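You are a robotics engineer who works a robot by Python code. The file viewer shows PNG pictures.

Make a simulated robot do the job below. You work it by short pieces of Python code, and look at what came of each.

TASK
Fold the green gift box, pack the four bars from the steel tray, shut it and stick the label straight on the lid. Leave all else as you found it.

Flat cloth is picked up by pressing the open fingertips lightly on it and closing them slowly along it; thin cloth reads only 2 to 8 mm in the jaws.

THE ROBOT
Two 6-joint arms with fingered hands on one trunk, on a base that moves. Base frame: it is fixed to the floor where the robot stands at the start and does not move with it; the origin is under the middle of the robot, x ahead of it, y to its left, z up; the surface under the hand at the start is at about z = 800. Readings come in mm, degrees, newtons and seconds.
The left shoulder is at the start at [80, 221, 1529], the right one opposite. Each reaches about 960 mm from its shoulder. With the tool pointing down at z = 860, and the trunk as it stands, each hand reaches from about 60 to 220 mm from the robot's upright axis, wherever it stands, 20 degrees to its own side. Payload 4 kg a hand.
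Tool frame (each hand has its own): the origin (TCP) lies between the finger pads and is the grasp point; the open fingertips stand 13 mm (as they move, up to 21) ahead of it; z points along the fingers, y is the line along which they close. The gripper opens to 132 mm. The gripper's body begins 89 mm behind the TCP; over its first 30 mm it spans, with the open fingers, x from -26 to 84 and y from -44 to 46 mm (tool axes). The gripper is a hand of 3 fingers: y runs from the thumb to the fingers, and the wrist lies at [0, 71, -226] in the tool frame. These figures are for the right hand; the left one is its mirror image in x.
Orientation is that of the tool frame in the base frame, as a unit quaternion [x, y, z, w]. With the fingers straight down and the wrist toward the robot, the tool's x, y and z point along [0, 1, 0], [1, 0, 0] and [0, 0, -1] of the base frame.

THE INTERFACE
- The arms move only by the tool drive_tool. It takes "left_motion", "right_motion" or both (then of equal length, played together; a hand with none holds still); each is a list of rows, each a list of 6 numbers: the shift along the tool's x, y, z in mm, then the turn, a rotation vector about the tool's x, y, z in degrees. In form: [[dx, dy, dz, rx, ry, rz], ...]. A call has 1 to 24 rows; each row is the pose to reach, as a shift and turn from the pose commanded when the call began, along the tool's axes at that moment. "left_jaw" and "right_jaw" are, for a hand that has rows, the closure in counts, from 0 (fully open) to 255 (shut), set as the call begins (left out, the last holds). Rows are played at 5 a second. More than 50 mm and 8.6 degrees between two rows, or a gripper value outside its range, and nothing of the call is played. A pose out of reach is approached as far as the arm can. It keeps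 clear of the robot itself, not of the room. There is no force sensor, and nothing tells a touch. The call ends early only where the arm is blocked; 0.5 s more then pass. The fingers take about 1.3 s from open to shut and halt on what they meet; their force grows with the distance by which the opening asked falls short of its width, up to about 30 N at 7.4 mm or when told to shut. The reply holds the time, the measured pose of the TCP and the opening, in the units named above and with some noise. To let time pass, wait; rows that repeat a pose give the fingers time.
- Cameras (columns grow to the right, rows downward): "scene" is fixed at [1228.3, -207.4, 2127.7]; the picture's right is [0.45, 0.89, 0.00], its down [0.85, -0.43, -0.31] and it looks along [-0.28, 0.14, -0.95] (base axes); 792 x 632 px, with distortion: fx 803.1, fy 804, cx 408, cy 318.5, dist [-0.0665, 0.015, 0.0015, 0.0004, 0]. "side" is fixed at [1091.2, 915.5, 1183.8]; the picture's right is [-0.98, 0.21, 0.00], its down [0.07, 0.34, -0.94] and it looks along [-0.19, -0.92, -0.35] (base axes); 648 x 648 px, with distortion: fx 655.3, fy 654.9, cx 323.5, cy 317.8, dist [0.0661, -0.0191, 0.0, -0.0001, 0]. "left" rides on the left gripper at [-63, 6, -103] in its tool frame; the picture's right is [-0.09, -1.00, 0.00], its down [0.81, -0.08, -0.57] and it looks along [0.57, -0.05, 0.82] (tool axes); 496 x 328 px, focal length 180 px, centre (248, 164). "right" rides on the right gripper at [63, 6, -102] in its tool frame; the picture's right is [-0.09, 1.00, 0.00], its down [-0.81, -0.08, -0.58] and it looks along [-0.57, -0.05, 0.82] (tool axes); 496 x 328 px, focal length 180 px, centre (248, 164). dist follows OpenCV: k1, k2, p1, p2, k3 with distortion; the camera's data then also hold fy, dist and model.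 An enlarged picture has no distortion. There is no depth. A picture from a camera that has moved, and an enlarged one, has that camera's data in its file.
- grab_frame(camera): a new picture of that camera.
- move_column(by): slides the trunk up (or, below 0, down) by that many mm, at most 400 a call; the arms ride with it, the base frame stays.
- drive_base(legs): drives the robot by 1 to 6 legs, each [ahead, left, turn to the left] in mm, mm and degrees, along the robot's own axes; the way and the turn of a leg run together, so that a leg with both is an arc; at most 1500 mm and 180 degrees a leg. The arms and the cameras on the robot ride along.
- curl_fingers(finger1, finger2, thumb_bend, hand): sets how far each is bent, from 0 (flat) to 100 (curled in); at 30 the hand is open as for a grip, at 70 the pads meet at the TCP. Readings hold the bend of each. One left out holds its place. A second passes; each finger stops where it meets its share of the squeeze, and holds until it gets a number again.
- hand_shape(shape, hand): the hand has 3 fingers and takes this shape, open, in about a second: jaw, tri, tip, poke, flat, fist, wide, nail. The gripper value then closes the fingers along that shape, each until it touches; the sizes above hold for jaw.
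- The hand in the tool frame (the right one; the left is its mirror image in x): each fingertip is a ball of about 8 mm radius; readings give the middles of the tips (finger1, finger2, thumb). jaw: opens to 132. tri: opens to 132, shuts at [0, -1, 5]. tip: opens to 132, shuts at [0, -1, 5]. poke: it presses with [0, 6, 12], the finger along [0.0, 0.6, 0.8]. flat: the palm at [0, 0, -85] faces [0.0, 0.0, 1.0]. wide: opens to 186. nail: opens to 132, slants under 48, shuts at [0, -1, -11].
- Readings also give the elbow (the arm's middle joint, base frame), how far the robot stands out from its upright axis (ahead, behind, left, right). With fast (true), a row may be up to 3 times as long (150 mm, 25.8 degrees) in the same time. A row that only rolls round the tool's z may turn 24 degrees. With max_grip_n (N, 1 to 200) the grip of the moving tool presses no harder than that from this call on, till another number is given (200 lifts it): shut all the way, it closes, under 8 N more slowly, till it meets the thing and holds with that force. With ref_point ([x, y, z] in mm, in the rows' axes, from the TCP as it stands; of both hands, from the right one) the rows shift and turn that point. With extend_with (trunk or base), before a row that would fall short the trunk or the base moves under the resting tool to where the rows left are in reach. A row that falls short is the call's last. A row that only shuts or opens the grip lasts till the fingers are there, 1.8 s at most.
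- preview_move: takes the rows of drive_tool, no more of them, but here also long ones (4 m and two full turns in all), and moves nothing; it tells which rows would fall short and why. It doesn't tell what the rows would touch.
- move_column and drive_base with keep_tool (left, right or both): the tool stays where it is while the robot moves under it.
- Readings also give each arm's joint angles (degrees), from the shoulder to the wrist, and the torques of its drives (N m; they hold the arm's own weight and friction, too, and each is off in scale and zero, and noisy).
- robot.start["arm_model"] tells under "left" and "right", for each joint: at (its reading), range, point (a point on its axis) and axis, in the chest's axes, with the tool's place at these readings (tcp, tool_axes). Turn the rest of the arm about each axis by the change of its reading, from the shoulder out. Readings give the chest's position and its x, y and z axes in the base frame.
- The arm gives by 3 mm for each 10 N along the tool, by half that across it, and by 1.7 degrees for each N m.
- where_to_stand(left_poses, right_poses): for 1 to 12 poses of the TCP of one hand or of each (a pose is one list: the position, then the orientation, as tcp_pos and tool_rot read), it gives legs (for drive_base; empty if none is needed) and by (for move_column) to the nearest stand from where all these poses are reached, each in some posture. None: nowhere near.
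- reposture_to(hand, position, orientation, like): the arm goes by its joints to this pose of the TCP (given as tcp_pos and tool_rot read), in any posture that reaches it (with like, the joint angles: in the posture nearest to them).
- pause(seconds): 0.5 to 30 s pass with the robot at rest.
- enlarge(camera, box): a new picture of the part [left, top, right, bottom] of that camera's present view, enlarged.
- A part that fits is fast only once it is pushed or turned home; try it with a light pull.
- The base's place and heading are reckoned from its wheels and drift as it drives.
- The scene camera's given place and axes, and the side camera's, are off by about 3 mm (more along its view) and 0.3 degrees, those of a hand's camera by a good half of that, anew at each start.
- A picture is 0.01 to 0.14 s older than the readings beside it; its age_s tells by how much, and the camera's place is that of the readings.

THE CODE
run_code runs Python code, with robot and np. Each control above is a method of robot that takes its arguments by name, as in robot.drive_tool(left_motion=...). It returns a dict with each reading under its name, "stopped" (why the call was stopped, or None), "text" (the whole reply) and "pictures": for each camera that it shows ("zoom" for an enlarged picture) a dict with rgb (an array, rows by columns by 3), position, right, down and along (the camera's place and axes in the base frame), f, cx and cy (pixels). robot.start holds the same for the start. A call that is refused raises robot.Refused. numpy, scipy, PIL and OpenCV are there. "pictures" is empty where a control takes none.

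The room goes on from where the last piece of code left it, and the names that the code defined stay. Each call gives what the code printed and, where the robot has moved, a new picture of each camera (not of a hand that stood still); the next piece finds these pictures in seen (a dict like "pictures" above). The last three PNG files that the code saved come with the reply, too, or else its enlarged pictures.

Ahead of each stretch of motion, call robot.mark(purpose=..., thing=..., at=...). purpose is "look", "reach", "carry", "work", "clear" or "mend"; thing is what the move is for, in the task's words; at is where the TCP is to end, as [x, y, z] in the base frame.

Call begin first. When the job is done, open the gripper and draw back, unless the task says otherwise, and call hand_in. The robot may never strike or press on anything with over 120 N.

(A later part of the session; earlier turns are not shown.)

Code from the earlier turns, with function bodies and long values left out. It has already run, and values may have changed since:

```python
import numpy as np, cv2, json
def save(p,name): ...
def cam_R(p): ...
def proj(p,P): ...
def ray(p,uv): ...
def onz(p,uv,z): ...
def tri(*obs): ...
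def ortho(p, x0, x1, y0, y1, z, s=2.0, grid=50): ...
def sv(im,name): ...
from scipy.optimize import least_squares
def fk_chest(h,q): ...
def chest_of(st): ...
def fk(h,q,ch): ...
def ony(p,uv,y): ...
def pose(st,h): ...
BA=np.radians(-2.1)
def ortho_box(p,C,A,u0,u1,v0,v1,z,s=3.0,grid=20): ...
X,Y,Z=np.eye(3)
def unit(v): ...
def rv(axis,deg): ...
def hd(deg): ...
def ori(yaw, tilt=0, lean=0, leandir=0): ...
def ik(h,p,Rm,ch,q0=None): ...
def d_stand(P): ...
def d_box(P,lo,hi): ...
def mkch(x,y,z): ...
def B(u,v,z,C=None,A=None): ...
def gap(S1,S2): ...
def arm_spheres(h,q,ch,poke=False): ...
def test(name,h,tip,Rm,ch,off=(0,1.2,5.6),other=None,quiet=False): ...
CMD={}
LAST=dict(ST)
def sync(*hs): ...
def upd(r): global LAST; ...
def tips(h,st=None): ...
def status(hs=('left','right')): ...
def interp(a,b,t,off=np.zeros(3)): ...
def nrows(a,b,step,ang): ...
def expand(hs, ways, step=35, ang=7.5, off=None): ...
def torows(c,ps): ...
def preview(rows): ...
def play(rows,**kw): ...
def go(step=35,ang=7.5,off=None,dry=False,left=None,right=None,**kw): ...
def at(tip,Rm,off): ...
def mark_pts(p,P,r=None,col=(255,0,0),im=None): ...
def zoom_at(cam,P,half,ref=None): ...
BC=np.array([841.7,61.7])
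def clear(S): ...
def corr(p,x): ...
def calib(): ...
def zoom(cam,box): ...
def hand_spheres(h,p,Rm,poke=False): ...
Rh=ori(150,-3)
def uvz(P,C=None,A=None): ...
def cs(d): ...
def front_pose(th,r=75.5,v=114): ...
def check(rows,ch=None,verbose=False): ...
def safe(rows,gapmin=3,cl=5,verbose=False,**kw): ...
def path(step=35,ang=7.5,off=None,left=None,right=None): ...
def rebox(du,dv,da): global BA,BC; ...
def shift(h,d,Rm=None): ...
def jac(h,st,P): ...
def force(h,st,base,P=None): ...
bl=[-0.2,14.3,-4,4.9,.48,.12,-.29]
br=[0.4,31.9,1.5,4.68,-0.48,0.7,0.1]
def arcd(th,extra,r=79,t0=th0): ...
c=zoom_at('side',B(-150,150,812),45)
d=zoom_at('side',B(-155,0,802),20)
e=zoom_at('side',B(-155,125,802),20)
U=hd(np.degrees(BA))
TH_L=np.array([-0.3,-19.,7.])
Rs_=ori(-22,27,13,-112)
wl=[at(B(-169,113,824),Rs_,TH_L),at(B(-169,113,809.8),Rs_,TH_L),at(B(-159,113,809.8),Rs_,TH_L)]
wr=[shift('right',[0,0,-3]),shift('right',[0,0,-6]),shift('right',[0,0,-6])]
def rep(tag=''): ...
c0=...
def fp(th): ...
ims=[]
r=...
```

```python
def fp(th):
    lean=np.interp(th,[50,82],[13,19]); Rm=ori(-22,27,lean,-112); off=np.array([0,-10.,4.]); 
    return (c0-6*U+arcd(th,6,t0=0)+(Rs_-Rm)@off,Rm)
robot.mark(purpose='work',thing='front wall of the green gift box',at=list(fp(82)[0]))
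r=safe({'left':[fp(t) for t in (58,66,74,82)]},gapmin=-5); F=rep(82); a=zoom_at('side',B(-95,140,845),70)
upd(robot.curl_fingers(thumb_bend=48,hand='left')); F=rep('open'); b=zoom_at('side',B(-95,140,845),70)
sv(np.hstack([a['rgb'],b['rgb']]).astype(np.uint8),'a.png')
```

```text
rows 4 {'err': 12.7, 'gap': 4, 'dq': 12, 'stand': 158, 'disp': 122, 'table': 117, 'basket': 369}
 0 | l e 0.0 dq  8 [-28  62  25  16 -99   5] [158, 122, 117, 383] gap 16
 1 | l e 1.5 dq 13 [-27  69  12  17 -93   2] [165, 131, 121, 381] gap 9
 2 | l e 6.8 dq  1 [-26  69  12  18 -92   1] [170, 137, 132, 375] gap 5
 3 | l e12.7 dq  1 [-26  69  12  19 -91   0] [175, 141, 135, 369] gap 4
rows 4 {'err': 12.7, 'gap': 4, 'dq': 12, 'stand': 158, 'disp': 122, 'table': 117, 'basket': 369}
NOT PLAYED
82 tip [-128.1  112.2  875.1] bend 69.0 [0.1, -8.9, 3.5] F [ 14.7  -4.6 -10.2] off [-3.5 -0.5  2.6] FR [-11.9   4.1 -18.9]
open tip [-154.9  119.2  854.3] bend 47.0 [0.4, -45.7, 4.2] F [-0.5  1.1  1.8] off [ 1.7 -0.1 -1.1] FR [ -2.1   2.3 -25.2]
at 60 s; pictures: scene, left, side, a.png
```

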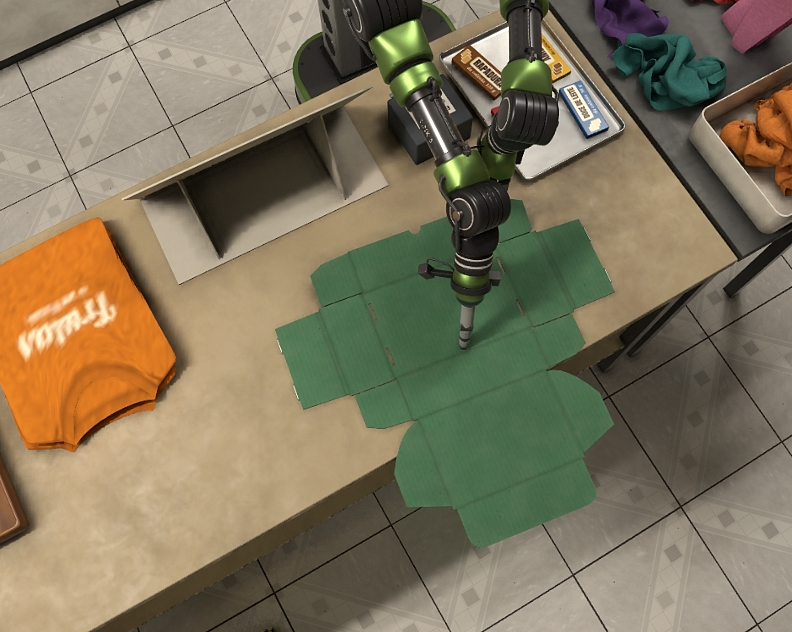

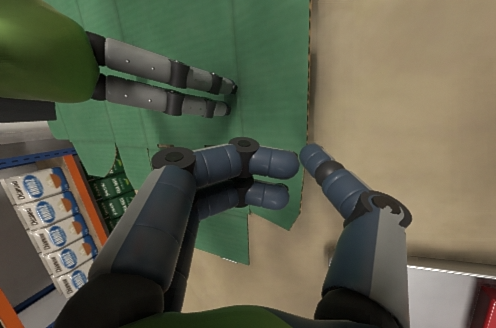

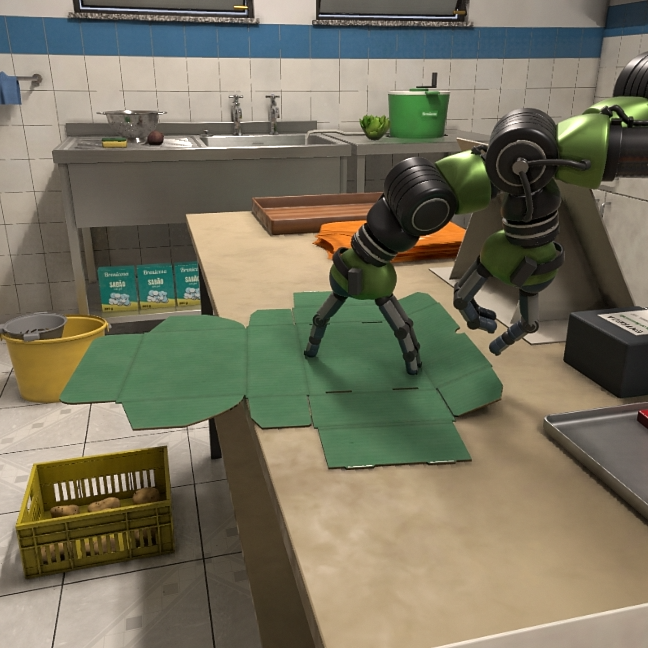

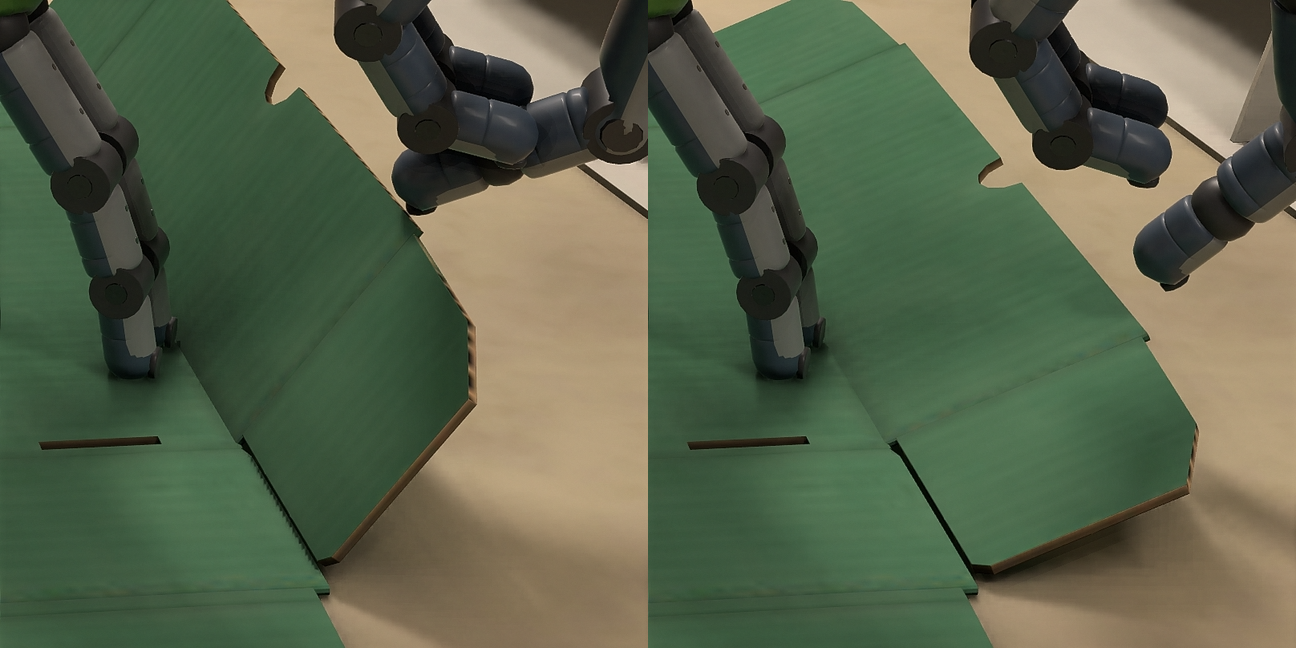

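```python
# panel model: name -> (parent, hinge point, outward dir, polygon in flat u,v)
PAN={'base':(None,None,None,[(-81,-128),(81,-128),(81,128),(-81,128)]),
 'F':('base',(-81,0),(-1,0),[(-81,-124.5),(-160,-124.5),(-160,124.5),(-81,124.5)]),
 'K':('base',(81,0),(1,0),[(81,-124.5),(160,-124.5),(160,124.5),(81,124.5)]),
 'lid':('K',(160,0),(1,0),[(160,-116.5),(320,-116.5),(320,116.5),(160,116.5)]),
 'tuck':('lid',(320,0),(1,0),[(320,-112),(376,-112),(387,-107),(392,-96),(392,96),(387,107),(376,112),(320,112)])}
for n,s in (('L',1),('R',-1)):
    for w,t in (('F',-1),('K',1)):
        PAN['e'+w+n]=(w,(0,s*124.5),(0,s),[(t*84.5,s*124.5),(t*84.5,s*198),(t*88,s*202),(t*143,s*202),(t*155,s*176),(t*158.5,s*124.5)])
    PAN['o'+n]=('base',(0,s*128),(0,s),[(-82.5,s*128),(-82.5,s*207),(82.5,s*207),(82.5,s*128)])
    PAN['s'+n]=('o'+n,(0,s*207),(0,s),[(-78.5,s*207),(-78.5,s*213.3),(78.5,s*213.3),(78.5,s*207)])
    PAN['i'+n]=('s'+n,(0,s*213.3),(0,s),[(-78.5,s*213.3),(-75.5,s*290.3),(-57,s*290.3),(-57,s*293.5),(-29,s*293.5),(-29,s*290.3),(29,s*290.3),(29,s*293.5),(57,s*293.5),(57,s*290.3),(75.5,s*290.3),(78.5,s*213.3)])
    PAN['d'+n]=('lid',(0,s*116.5),(0,s),[(163,s*116.5),(164,s*124),(170,s*141),(185,s*159),(200,s*169),(231,s*186),(289,s*186),(313,s*116.5)])
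ANG={k:0. for k in PAN}; HZ=801.0
def Tp(n,ang=None):
    ang=ang or ANG; par,hp,od,_=PAN[n]
    if par is None: return np.eye(3),np.zeros(3)
    Rp,tp=Tp(par,ang); Rl=rv(np.cross([*od,0],Z),ang[n]); h=np.array([*hp,0.])
    return Rp@Rl, Rp@(h-Rl@h)+tp
def PW(n,u,v,w=0,ang=None,C=None,A=None):
    Rm,t=Tp(n,ang); q=Rm@np.array([u,v,w],float)+t; return B(q[0],q[1],HZ+q[2],C,A)
def overlay(p,ang=None,names=None,im=None,w=1.5):
    im=np.asarray(p['rgb']).astype(np.uint8).copy() if im is None else im
    for n in names or PAN:
        uv=proj(p,[PW(n,u,v,w,ang) for u,v in PAN[n][3]])
        cv2.polylines(im,[np.round(uv*8).astype(np.int32)],True,(255,60,60),1,cv2.LINE_AA,3)
    return im
def fit(obs,free,pose_free=False,apply=True):
    # obs: (picture, pixel, panel, u, v, w)
    global BC,BA
    def f(x):
        an={**ANG,**dict(zip(free,x))}; C,A=(BC+x[-3:-1],BA+np.radians(x[-1])) if pose_free else (BC,BA)
        out=[]
        for p,uv,n,u,v,w in obs:
            P=PW(n,u,v,w,an,C,A); out.append((proj(p,P)[0]-uv)*np.linalg.norm(P-p['position'])/p['f'])
        return np.concatenate(out)
    r=least_squares(f,np.array([ANG[k] for k in free]+([0,0,0] if pose_free else []),float))
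    print(dict(zip(free,np.round(r.x,1))),r.x[len(free):],'res',r.fun)
    if apply:
        ANG.update(dict(zip(free,r.x)))
        if pose_free: BC=BC+r.x[-3:-1]; BA=BA+np.radians(r.x[-1]); print('box',BC,np.degrees(BA))
rebox(2,0,-0.3)
fit([(a,(420,232),'F',-160,124.5,1.5),(a,(468,403),'eFL',-143,202,1.5)],['F'])
fit([(b,(1147-648,336),'F',-160,124.5,1.5),(b,(1188-648,485),'eFL',-143,202,1.5),(b,(905-648,44),'F',-160,-124.5,1.5)],['F'])
sv(overlay(zoom('scene',[250,170,640,560])),'a.png'); sv(overlay(zoom('side',[230,260,530,500])),'b.png')
```

```text
box [855.7  67.4] -5.45
{'F': np.float64(54.4)} [] res [-0.3 -1.3  2.2 -1.2]
{'F': np.float64(22.8)} [] res [ 1.7 -0.8  2.6  0.3  0.5 -1. ]
at 60 s; pictures: a.png, b.png
```

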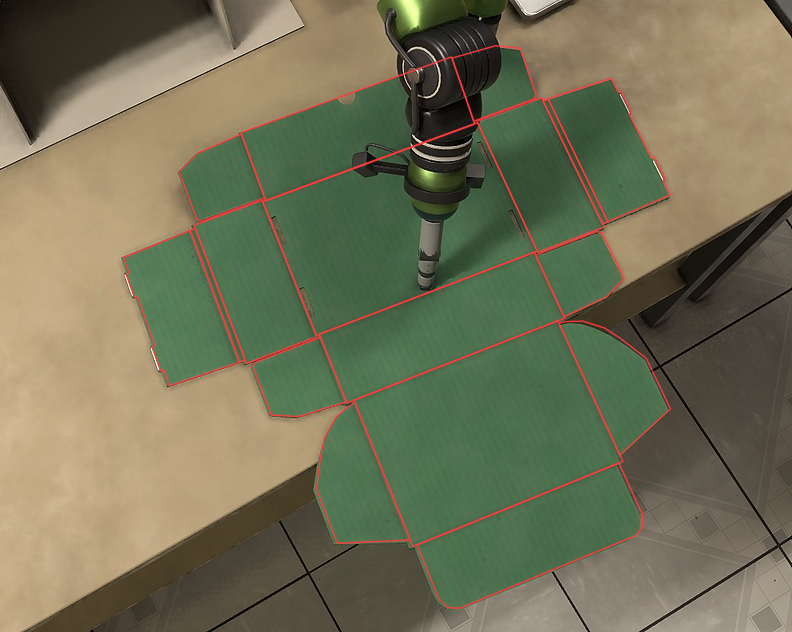

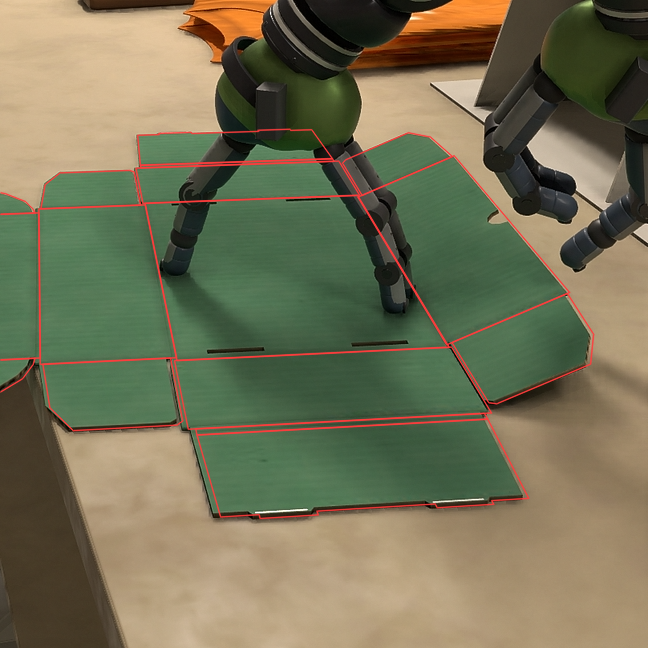

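```python
def safe(rows,gapmin=3,cl=5,verbose=False,**kw):
    W=check(rows,verbose=verbose)
    if W['err']>1 or W['gap']<gapmin or min(W[k] for k in ('stand','disp','table','basket'))<cl or W['dq']>25:
        if not verbose: check(rows,verbose=True)
        raise RuntimeError('NOT PLAYED')
    return play(rows,**kw)
TH_L=np.array([0.3,-45.7,4.2])
def fpush(th,r=58,v=110,tilt=None):
    c,s=cs(th); Rm=ori(-18,np.interp(th,[23,90,130],[38,46,54]) if tilt is None else tilt,np.interp(th,[23,90],[15,20]),-108)
    return at(B(-81-r*c-9.5*s,v,HZ+r*s-9.5*c),Rm,TH_L)
R0=ori(-18,36,15,-108)
w=[at(B(-174,113,838),ori(-20,31,14,-110),TH_L),at(B(-170,111,817),R0,TH_L),at(B(-152,110,814.5),R0,TH_L)]+[fpush(t) for t in (30,42,55,68,80,92)]
rows=path([15,12,12]+[16]*6,left=w,off={'left':TH_L})
robot.mark(purpose='work',thing='front wall of the green gift box',at=list(w[-1][0]))
safe(rows,gapmin=0); status(); print(force('left',LAST,bl)[0])
a=zoom('side',[370,280,540,450]); ANG['F']=92; sv(overlay(a,names=['F','eFL','base']),'a.png')
```

```text
rows 13 {'err': 0, 'gap': 15, 'dq': 10, 'stand': 145, 'disp': 60, 'table': 63, 'basket': 344}
l tcp [805.7 186.8 890.5] off [-3.1 -1.1 -2.7] [-0.3  0.3 -0.5] w 23.1 q [-26  50  45  19 -86   9] {'stand': 187, 'disp': 121, 'table': 116, 'basket': 343}
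   tips [[773.2, 187.2, 899.4], [779.9, 209.1, 890.7], [777.3, 184.6, 860.8]] bend [90.0, 90.0, 49.0] tq [1.23, 18.17, -4.37, 7.06, 0.27, 2.25, -0.29]
r tcp [862.1 103.1 813.4] off [ 5.1  0.7 13.9] [ 0.1 -0.2  0.2] w 131.6 q [   0   61   16  -28  -44 -134] {'stand': 38, 'disp': 199, 'table': 42, 'basket': 464}
   tips [[792.8, 131.2, 808.7], [804.3, 151.1, 809.4], [926.4, 65.1, 808.6]] bend [30.0, 30.0, 30.0] tq [-0.7, 7.58, 1.65, -3.4, 0.73, -1.43, 0.07]
chest [51.5, 355.8, 1307.7] t 62.9 gap 20
[ 8.3 -3.1  0.1]
at 63 s; pictures: scene, left, side, a.png
```

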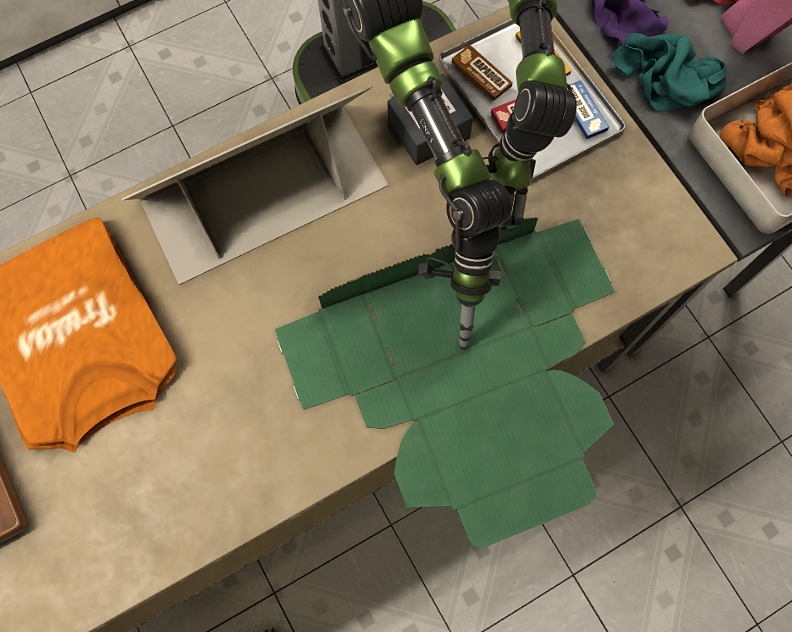

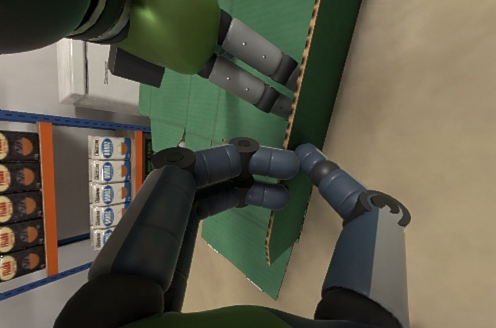

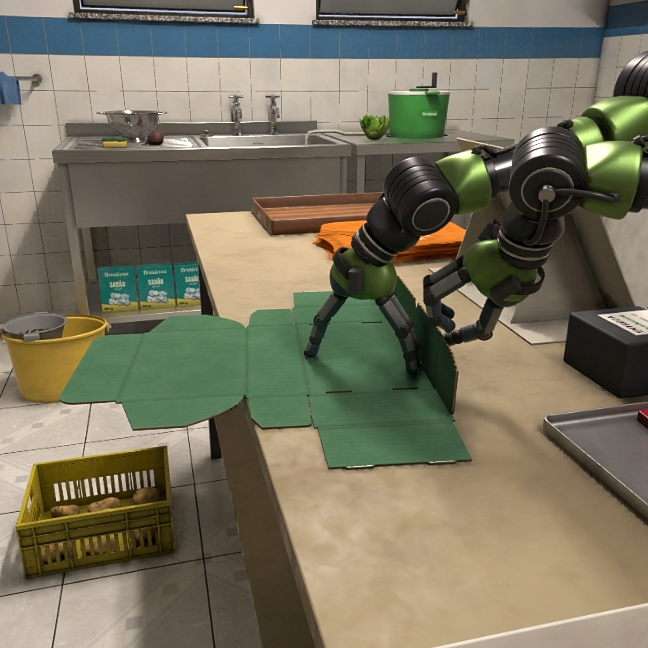

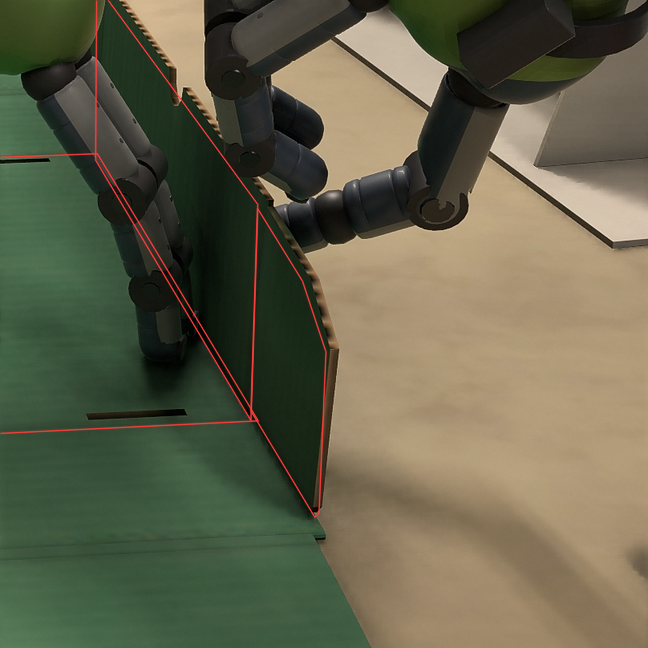

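```python
fit([(a,(266,205),'F',-160,124.5,1.5),(a,(330,349),'eFL',-143,202,1.5)],['F'])
for t in (1,3):
    upd(robot.pause(seconds=t)); print(force('left',LAST,bl)[0],LAST['left_joint torques'],uvz(tips('left')[2]))
```

```text
{'F': np.float64(90.2)} [] res [-0.4 -0.6  0.6  0.6]
[ 7.  -2.5 -0.9] [-0.17, 16.84, -4.18, 6.51, 0.13, 1.84, -0.25] [-92.2 108.8 857.8]
[ 6.2 -2.1 -1.2] [0.45, 16.95, -4.77, 5.73, 0.19, 1.6, -0.18] [-92.2 108.7 857.7]
at 67 s; pictures: scene, left, side
```

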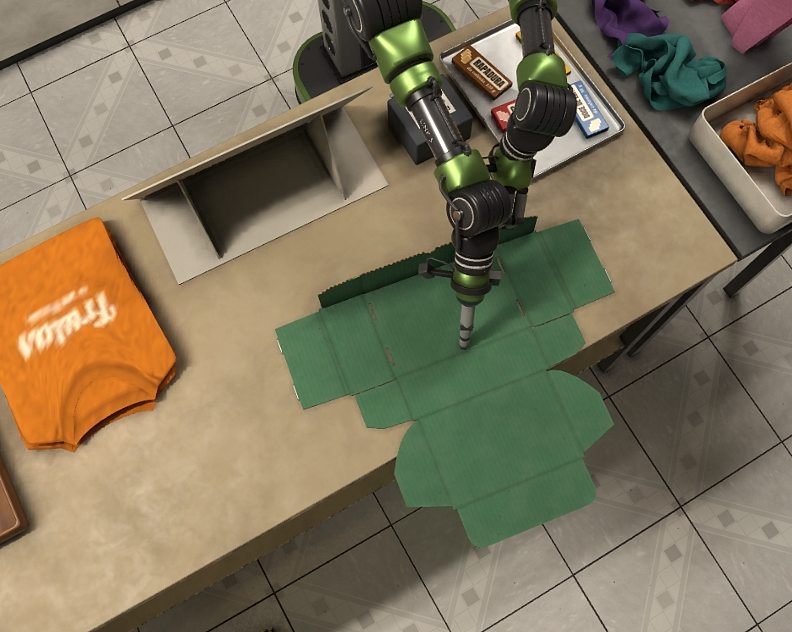

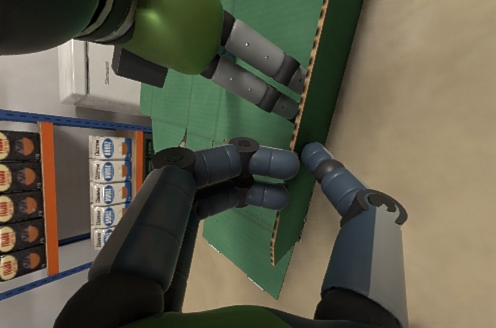

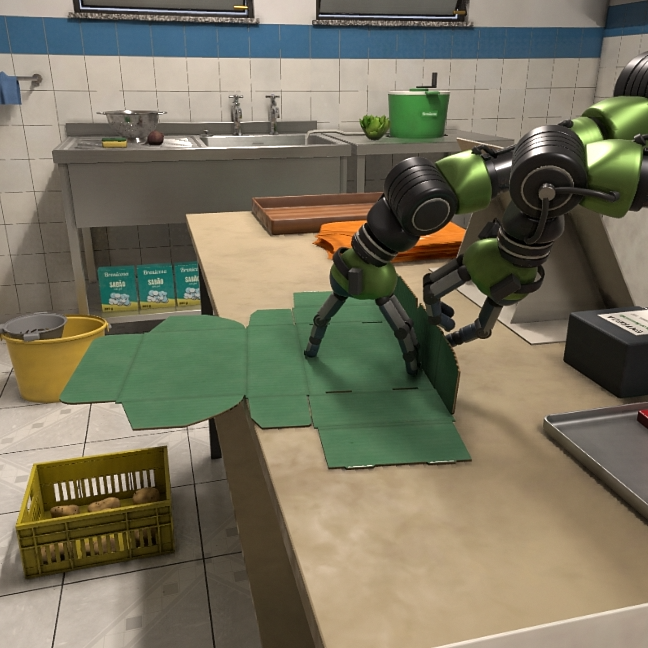

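```python
def ori2(yaw,tilt,roll):
    # as ori, then rolled about its own y so that the wrist goes toward the left of the heading (roll>0)
    R0=ori(yaw,tilt); y=R0[:,1]; left=np.cross(Z,hd(yaw)); R1=rv(y,roll)@R0
    return R1 if np.dot(R1[:,2],left)*np.sign(roll)<=0 else rv(y,-roll)@R0
bd=lambda: np.degrees(BA)
Rp=ori2(bd(),29,20); pp=PW('F',-81-62,104,0,{**ANG,'F':63})
mid=at(B(-118,108,846),ori(-12,38,19,-102),np.array([0,-43,4.]))
rows=path([10,12],left=[mid,at(pp,Rp,[0,0,4.])],off={'left':[0,-40,4]})
robot.mark(purpose='reach',thing='front wall of the green gift box',at=list(pp))
safe(rows,gapmin=0,left_jaw=130,max_grip_n=16); status()
a=zoom('side',[370,280,540,450]); ANG['F']=63; sv(overlay(a,names=['F','eFL','base']),'a.png')
```

```text
rows 7 {'err': 0, 'gap': 19, 'dq': 3, 'stand': 167, 'disp': 96, 'table': 85, 'basket': 347}
l tcp [755.5 180.1 859. ] off [ 0.3 -2.7 -0.5] [ 0.1 -0.3  0. ] w 64.4 q [-28  54  35  19 -95  12] {'stand': 164, 'disp': 93, 'table': 84, 'basket': 365}
   tips [[789.7, 163.9, 878.4], [795.2, 185.8, 871.0], [721.5, 181.9, 835.6]] bend [50.0, 51.0, 51.0] tq [-0.57, 15.14, -3.83, 4.59, 0.45, 0.18, -0.24]
r tcp [862.3 102.9 813.4] off [ 5.3  0.5 13.9] [ 0.2 -0.3  0.3] w 131.9 q [   0   61   16  -28  -44 -134] {'stand': 37, 'disp': 198, 'table': 41, 'basket': 464}
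   tips [[792.9, 130.8, 808.6], [805.1, 151.5, 809.0], [926.7, 65.1, 808.7]] bend [30.0, 30.0, 30.0] tq [-0.67, 7.95, 1.66, -3.65, 1.14, -1.1, 0.06]
chest [51.5, 355.7, 1307.7] t 68.8 gap 22
at 69 s; pictures: scene, left, side, a.png
```

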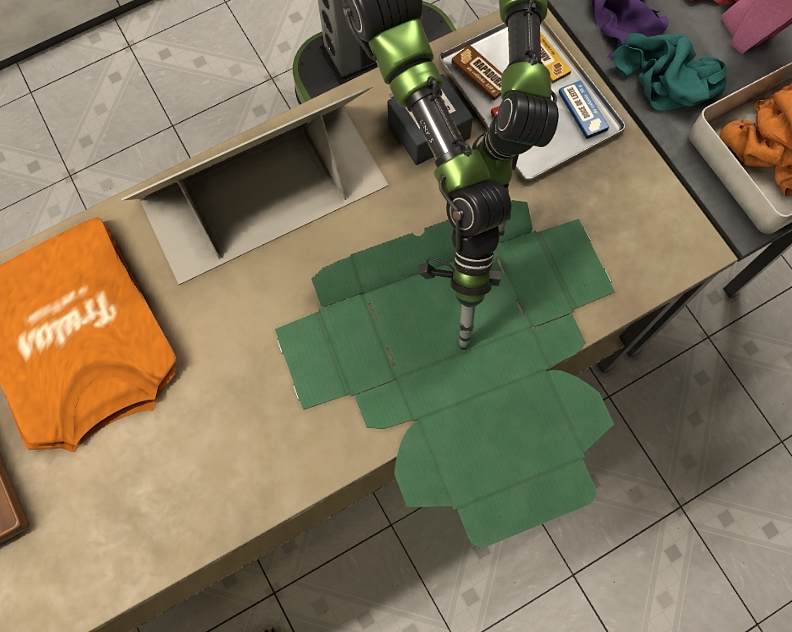

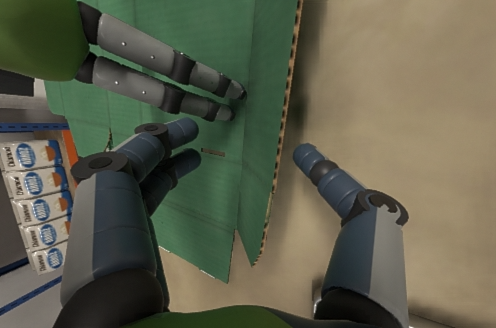

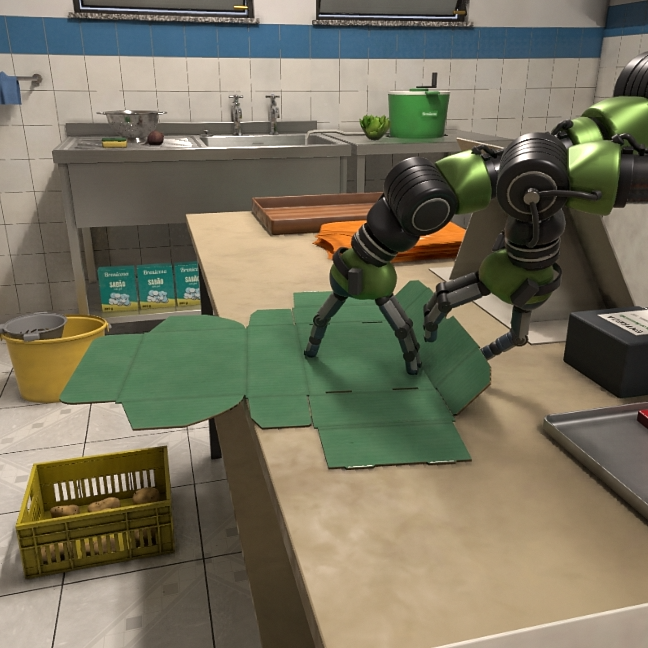

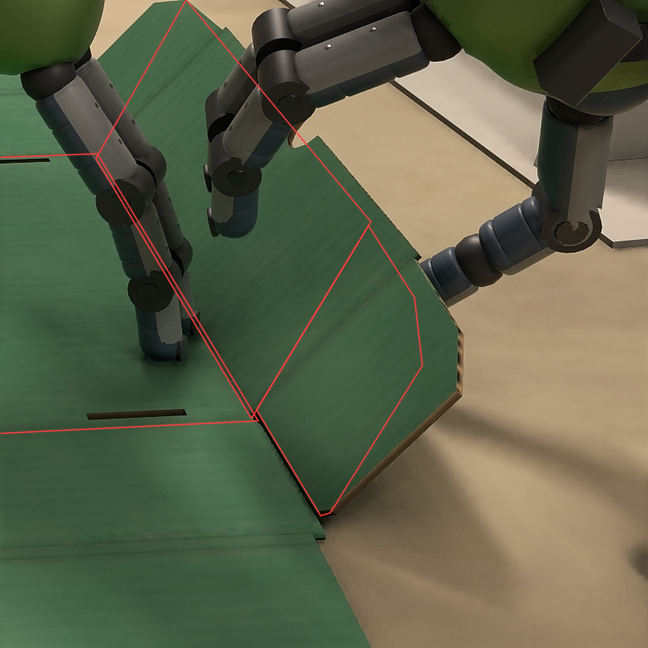

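```python
fit([(a,(417,258),'F',-160,124.5,1.5),(a,(457,393),'eFL',-143,202,1.5),(a,(226,28),'F',-160,-124.5,1.5)],['F'])
print(force('left',LAST,bl)[0])
save(zoom('left',[230,90,380,190]),'a.png')
```

```text
{'F': np.float64(47.1)} [] res [ 1.2 -1.7  2.4 -0.6 -0.1 -1.2]
[ 0.3 -0.  -0.2]
at 69 s; pictures: a.png
```

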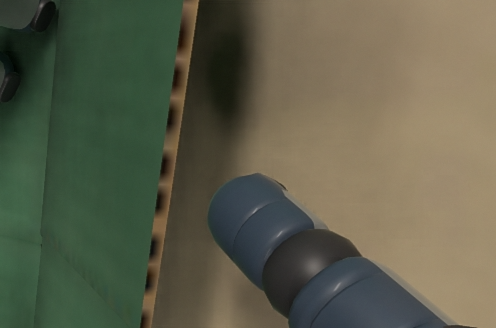

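```python
robot.mark(purpose='reach',thing='front wall of the green gift box',at=list(CMD['left'][0]))
Rp2=ori2(bd(),34,20); pp=PW('F',-81-62,104,0,{**ANG,'F':59})
play({'left':[at(pp,Rp2,[0,0,4.])]*4},left_jaw=255); print(LAST['left_width'],LAST['left_fingertips'])
assert LAST['left_width']<12
C2=np.array([810.,215.]); A2=0.
def moved(ps,C2,A2):
    Rz=rv(Z,np.degrees(A2-BA)); c1=np.r_[BC,0]; return Rz@(ps[0]-c1)+np.r_[C2,0],Rz@ps[1]
Ltarget=moved(CMD['left'],C2,A2)
Rh=ori(150,-4); Rtarget=(B(31,-50,838,C2,A2),Rh)
play(path([14],right=[shift('right',[-4,0,38])]))
rows=path([22],left=[Ltarget],right=[Rtarget])
robot.mark(purpose='carry',thing='green gift box blank',at=list(Ltarget[0]))
safe(rows,gapmin=0,right_jaw=232); status()
BC=C2.copy(); BA=A2; ANG['F']=55
sv(overlay(zoom('scene',[320,130,710,520])),'a.png'); sv(overlay(zoom('side',[270,270,570,540])),'b.png')
```

```text
30.8 [[-11.9, 25.1, 5.4], [11.4, 22.2, 5.6], [0.2, -24.3, 3.9]]
Traceback (most recent call last):
  File "code44", line 5, in <module>
    assert LAST['left_width']<12
           ^^^^^^^^^^^^^^^^^^^^^
AssertionError
at 70 s; pictures: scene, left, side
```

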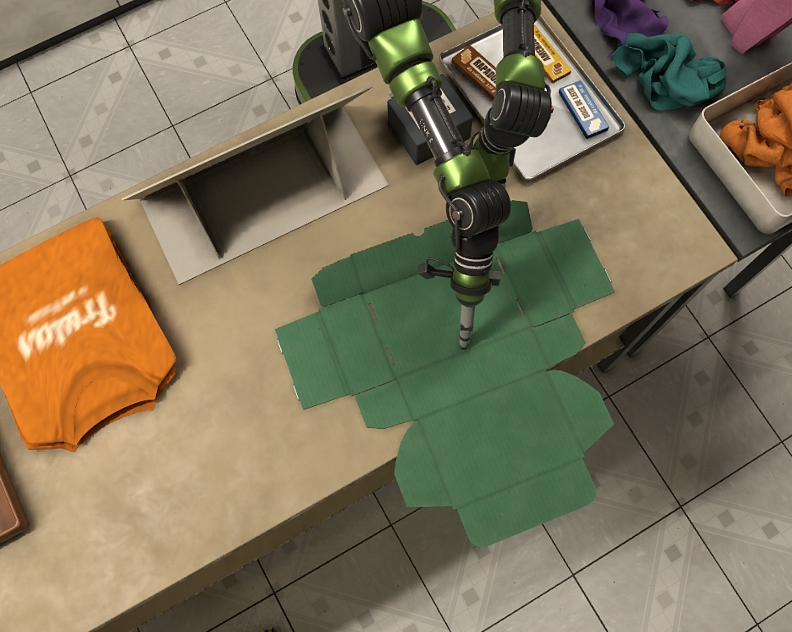

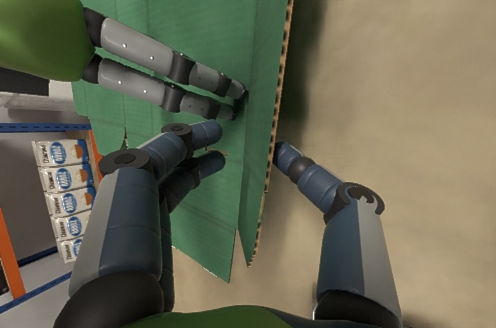

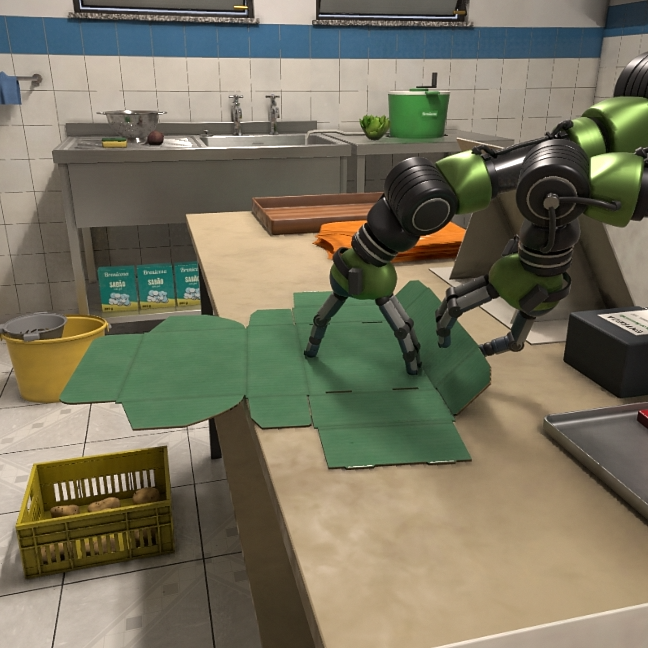

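```python
upd(robot.pause(seconds=1.0)); print(LAST['left_width'],LAST['left_fingertips'],LAST['left_bend'])
assert LAST['left_width']<12
C2=np.array([810.,215.]); A2=0.
def moved(ps,C2,A2):
    Rz=rv(Z,np.degrees(A2-BA)); c1=np.r_[BC,0]; return Rz@(ps[0]-c1)+np.r_[C2,0],Rz@ps[1]
Ltarget=moved(CMD['left'],C2,A2)
Rh=ori(150,-4); Rtarget=(B(31,-50,838,C2,A2),Rh)
robot.mark(purpose='carry',thing='green gift box blank',at=list(Ltarget[0]))
play(path([14],right=[shift('right',[-4,0,38])]))
rows=path([22],left=[Ltarget],right=[Rtarget])
safe(rows,gapmin=0,right_jaw=232); status()
BC=C2.copy(); BA=A2; ANG['F']=55
sv(overlay(zoom('scene',[320,130,710,520])),'a.png'); sv(overlay(zoom('side',[270,270,570,540])),'b.png')
```

```text
5.9 [[-11.9, -0.2, 3.2], [11.5, 1.4, 4.3], [-0.2, -15.0, 1.6]] [74.0, 73.0, 65.0]
rows 7 {'err': 0, 'gap': 38, 'dq': 8, 'stand': 21, 'disp': 62, 'table': 63, 'basket': 258}
l tcp [695.6 319.9 855.3] off [ 0.6 -0.5 -2. ] [-0.1 -0.2 -0.6] w 4.5 q [ -20   26   84   18 -112   13] {'stand': 220, 'disp': 82, 'table': 67, 'basket': 255}
   tips [[692.2, 308.2, 857.0], [701.9, 328.9, 849.3], [685.6, 319.1, 844.6]] bend [74.0, 72.0, 65.0] tq [-0.03, 9.09, -3.43, 4.08, 0.2, 0.24, -0.05]
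r tcp [840.6 165.7 838.5] off [-0.4  0.7  0.5] [0.3 0.2 0.3] w 11.1 q [  -6   45   50  -28  -60 -137] {'stand': 58, 'disp': 138, 'table': 63, 'basket': 404}
   tips [[822.1, 161.6, 831.2], [835.1, 182.9, 832.2], [853.8, 157.3, 835.5]] bend [66.0, 66.0, 66.0] tq [0.42, 31.64, 1.83, 4.68, -0.53, 0.67, 0.07]
chest [54.9, 355.9, 1307.0] t 76.8 gap 88
at 77 s; pictures: scene, right, left, side, a.png, b.png
```

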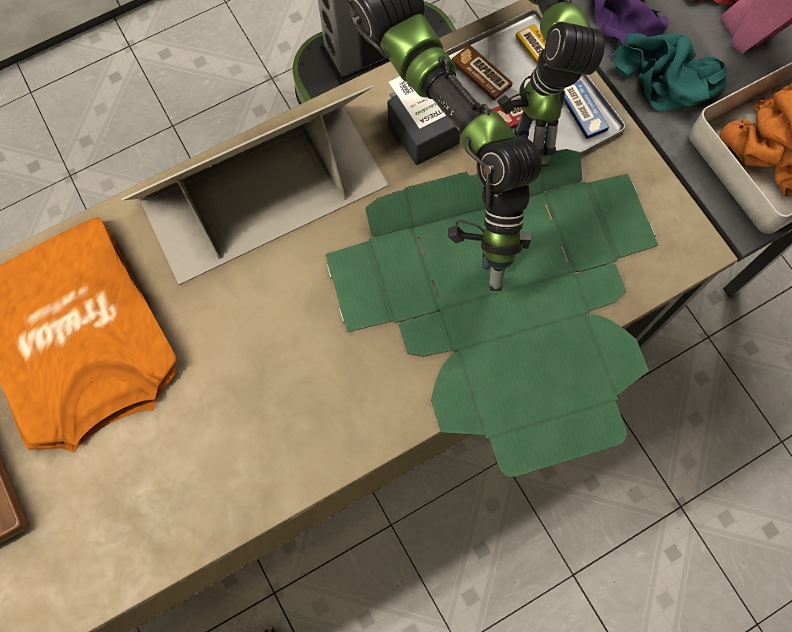

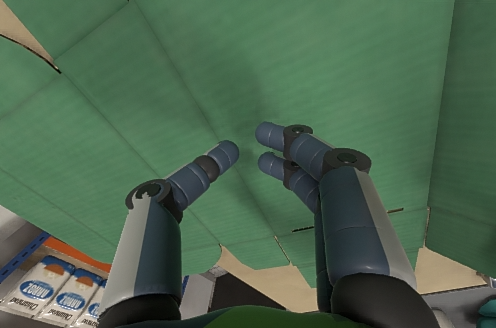

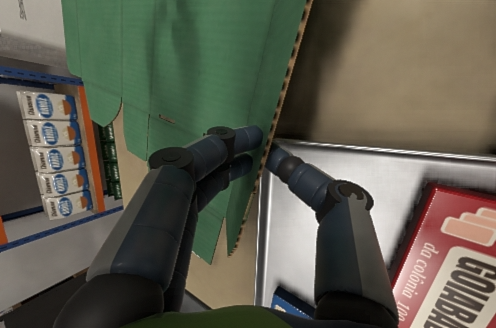

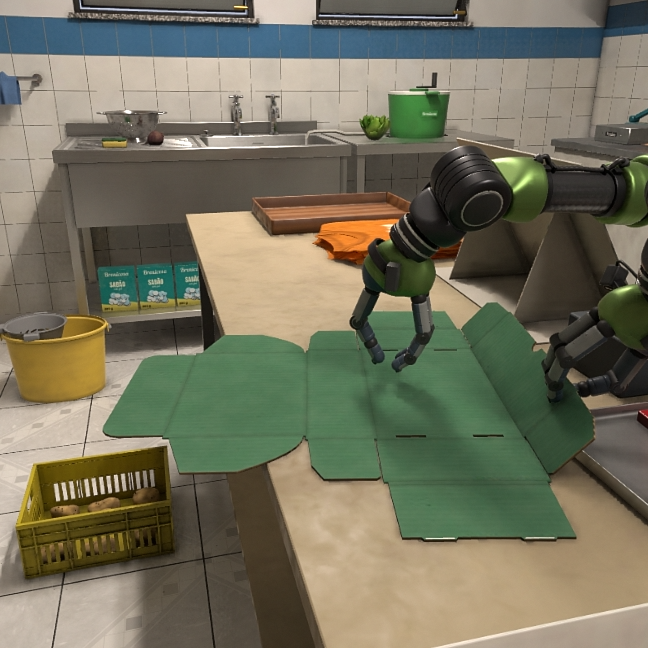

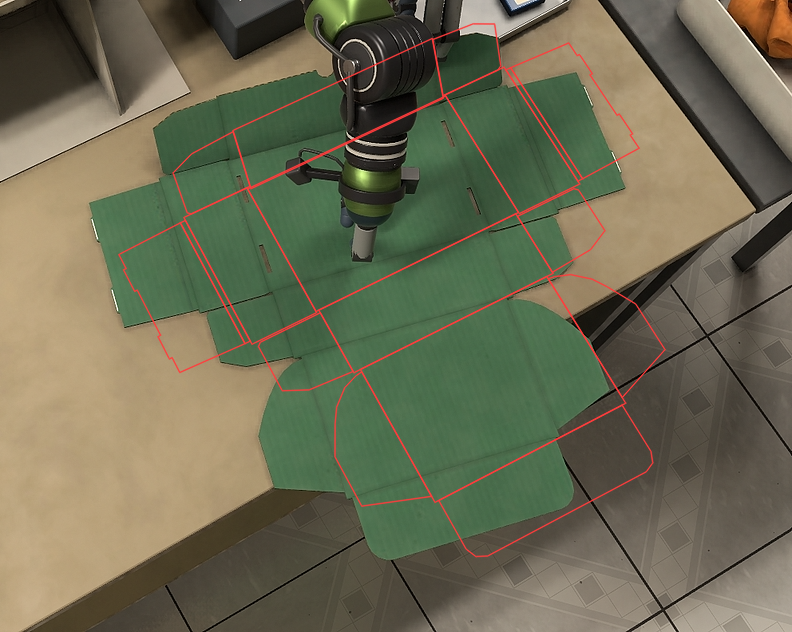

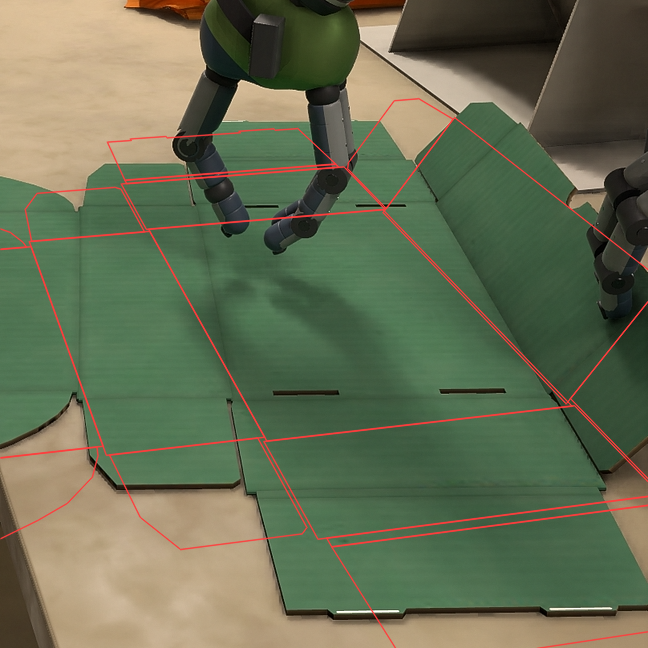

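```python
zz=zoom('scene',[320,130,710,520])
fit([(zz,(90,203),'iR',-75.5,-290.3,1.5),(zz,(125,327),'iR',75.5,-290.3,1.5),(zz,(577,72),'iL',-75.5,290.3,1.5),(zz,(625,187),'iL',75.5,290.3,1.5),(zz,(558,436),'lid',320,116.5,1.5),(zz,(347,496),'lid',320,-116.5,1.5)],[],True)
pc=tips('left').mean(0); print(pc,uvz(pc))
Rz=rv(Z,12.5); Lt=(Rz@(CMD['left'][0]-pc)+pc+[-2,0,0],Rz@CMD['left'][1])
robot.mark(purpose='carry',thing='green gift box blank',at=list(Lt[0]))
safe(path([20],ang=3,left=[Lt])); status()
BC=np.array([808,215.]); BA=0.
zz=zoom('scene',[320,130,710,520]); z2=zoom('side',[270,290,610,580])
sv(overlay(zz),'a.png'); sv(overlay(z2),'b.png')
```

```text
{} [-17.8 -20.9 -10.6] res [-0.2 -0.8 -0.3 -0.9 -0.8 -0.   0.3  0.5  0.4 -0.5  0.7  1.5]
box [792.2 194.1] -10.632400850931727
[693.2 318.8 850.3] [-120.3  104.3  850.3]
rows 5 {'err': 0, 'gap': 76, 'dq': 3, 'stand': 209, 'disp': 68, 'table': 70, 'basket': 261}
l tcp [692.3 321.6 856.3] off [-0.3  0.9 -1. ] [ 0.  -0.1 -0.6] w 4.5 q [ -22   24   87   18 -108   28] {'stand': 209, 'disp': 67, 'table': 68, 'basket': 272}
   tips [[692.4, 309.6, 856.2], [696.7, 332.5, 848.3], [680.6, 318.7, 845.1]] bend [74.0, 72.0, 65.0] tq [-0.53, 10.57, -4.43, 4.95, 0.3, 0.33, -0.11]
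r tcp [840.7 165.8 838.3] off [-0.3  0.8  0.3] [0.2 0.3 0.3] w 11.5 q [  -6   45   50  -28  -60 -137] {'stand': 58, 'disp': 138, 'table': 63, 'basket': 404}
   tips [[822.2, 161.7, 831.0], [835.2, 183.0, 832.0], [853.9, 157.4, 835.3]] bend [66.0, 66.0, 66.0] tq [0.31, 30.83, 1.56, 4.84, -0.53, 0.55, 0.05]
chest [55.2, 355.8, 1307.0] t 79.1 gap 78
at 79 s; pictures: scene, left, side, a.png, b.png
```

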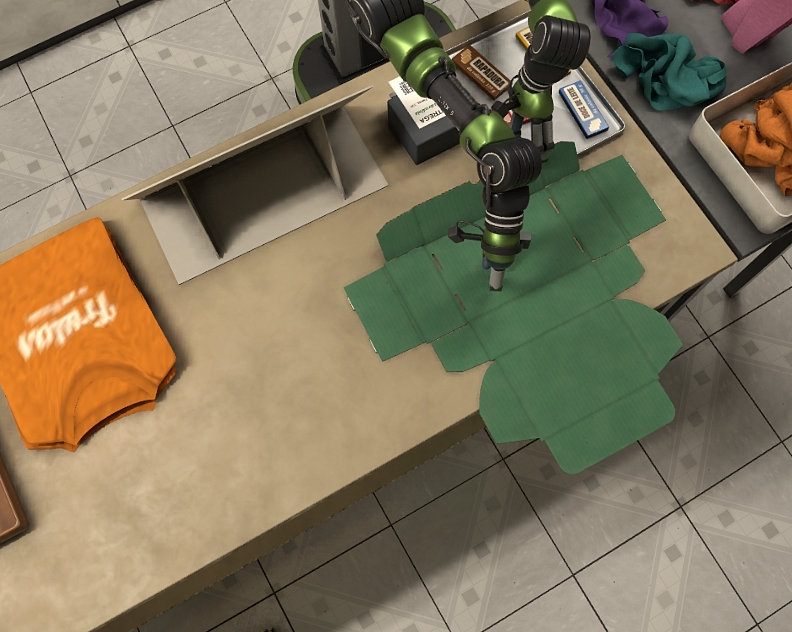

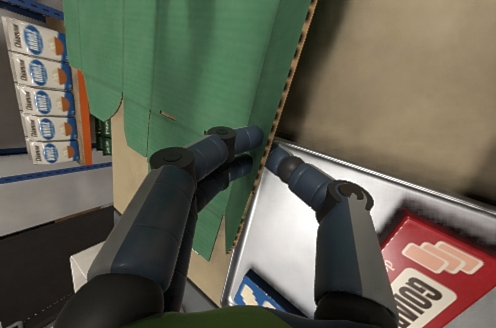

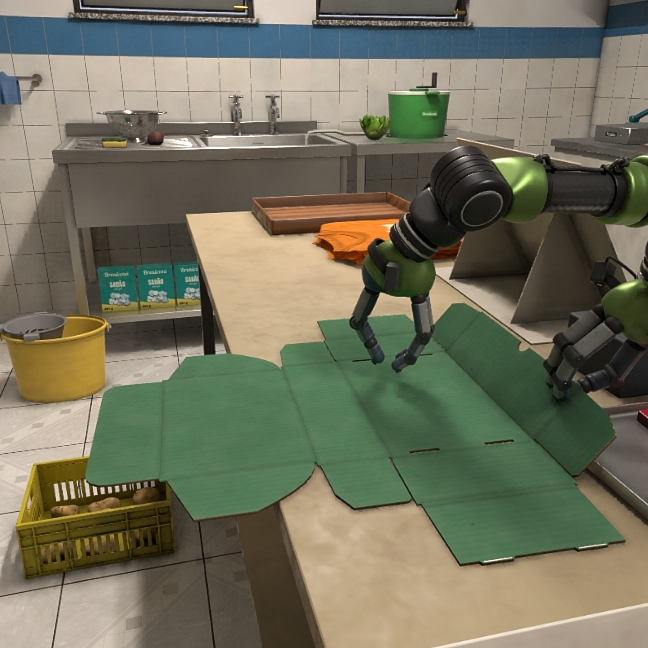

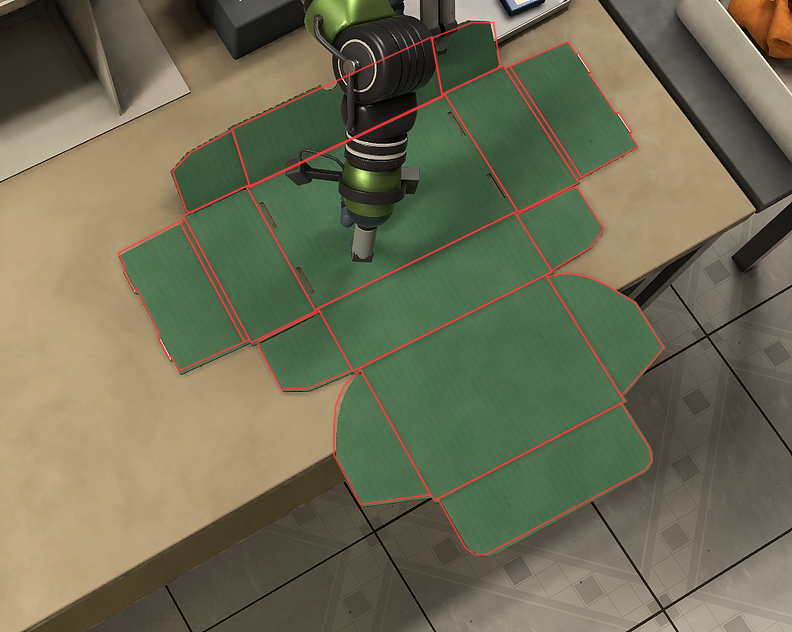

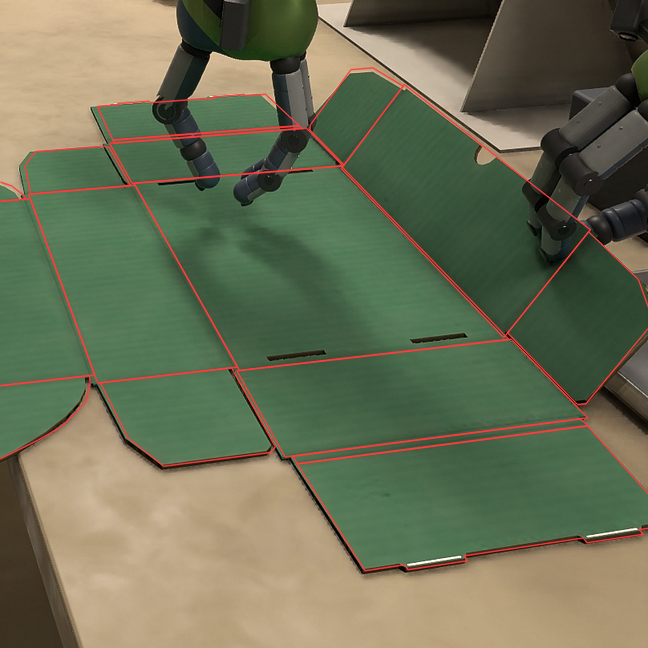

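```python
BA=np.radians(0.3); U=hd(bd())
robot.mark(purpose='reach',thing='base of the green gift box',at=list(B(36,-50,817)))
safe(path([10,4],right=[(B(36,-50,822),Rh),(B(36,-50,810.5),Rh)])); print(force('right',LAST,br,np.array(LAST['right_tcp_pos']))[0])
TH_L=np.array([0,-28.,4.])
def fpush(th,r=60,v=100):
    c,s=cs(th); Rm=ori(np.interp(th,[75,110],[0,-12]),np.interp(th,[75,135],[38,36]),np.interp(th,[75,135],[17,10]),-100)
    return at(B(-81-r*c-9.5*s,v,HZ+r*s-9.5*c),Rm,TH_L)
robot.mark(purpose='work',thing='front wall of the green gift box',at=list(fpush(134)[0]))
Rq=ori2(3,36,19); w=[at(PW('F',-143,104,0,{**ANG,'F':t}),Rq,[0,-6,3.]) for t in (62,74)]
safe(path([14,14],left=w,off={'left':[0,-6,3]}))
rows=path(14,left=[fpush(t) for t in (84,96,108,118,127,134)],off={'left':TH_L})
safe(rows,left_jaw=178); status()
a=zoom('side',[380,300,600,520]); ANG['F']=130; sv(overlay(a,names=['F','eFL','base']),'a.png')
print(LAST['clock'],force('left',LAST,bl)[0],LAST['left_joint torques'])
```

```text
rows 5 {'err': 0, 'gap': 66, 'dq': 2, 'stand': 57, 'disp': 140, 'table': 35, 'basket': 394}
[  7.7  -0.3 -15.9]
rows 3 {'err': 0, 'gap': 64, 'dq': 5, 'stand': 211, 'disp': 74, 'table': 72, 'basket': 268}
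rows 7 {'err': 0, 'gap': 27, 'dq': 5, 'stand': 220, 'disp': 93, 'table': 90, 'basket': 271}
l tcp [781.3 314.5 869.9] off [-0.5  0.5 -0.4] [-0.2  0.4 -0.4] w 49.2 q [ -20   42   61   11 -105   10] {'stand': 246, 'disp': 128, 'table': 88, 'basket': 270}
   tips [[804.6, 299.3, 884.2], [808.6, 322.7, 879.5], [751.5, 316.8, 844.1]] bend [58.0, 58.0, 52.0] tq [0.05, 13.54, -3.69, 5.56, -0.44, 1.66, -0.16]
r tcp [847.1 165.1 817.6] off [ 2.8 -0.1  7.1] [ 0.2 -0.3  0.5] w 12.0 q [  -6   47   43  -30  -55 -134] {'stand': 57, 'disp': 147, 'table': 41, 'basket': 398}
   tips [[829.7, 161.0, 811.7], [841.0, 181.8, 810.8], [860.3, 156.7, 814.7]] bend [67.0, 67.0, 66.0] tq [0.41, 17.35, 1.4, 0.16, 0.36, -0.92, -0.03]
chest [52.4, 356.0, 1306.0] t 83.9 gap 31
83.9 [ 7.5 -0.1 -3.8] [0.05, 13.54, -3.69, 5.56, -0.44, 1.66, -0.16]
at 84 s; pictures: scene, right, left, side, a.png
```

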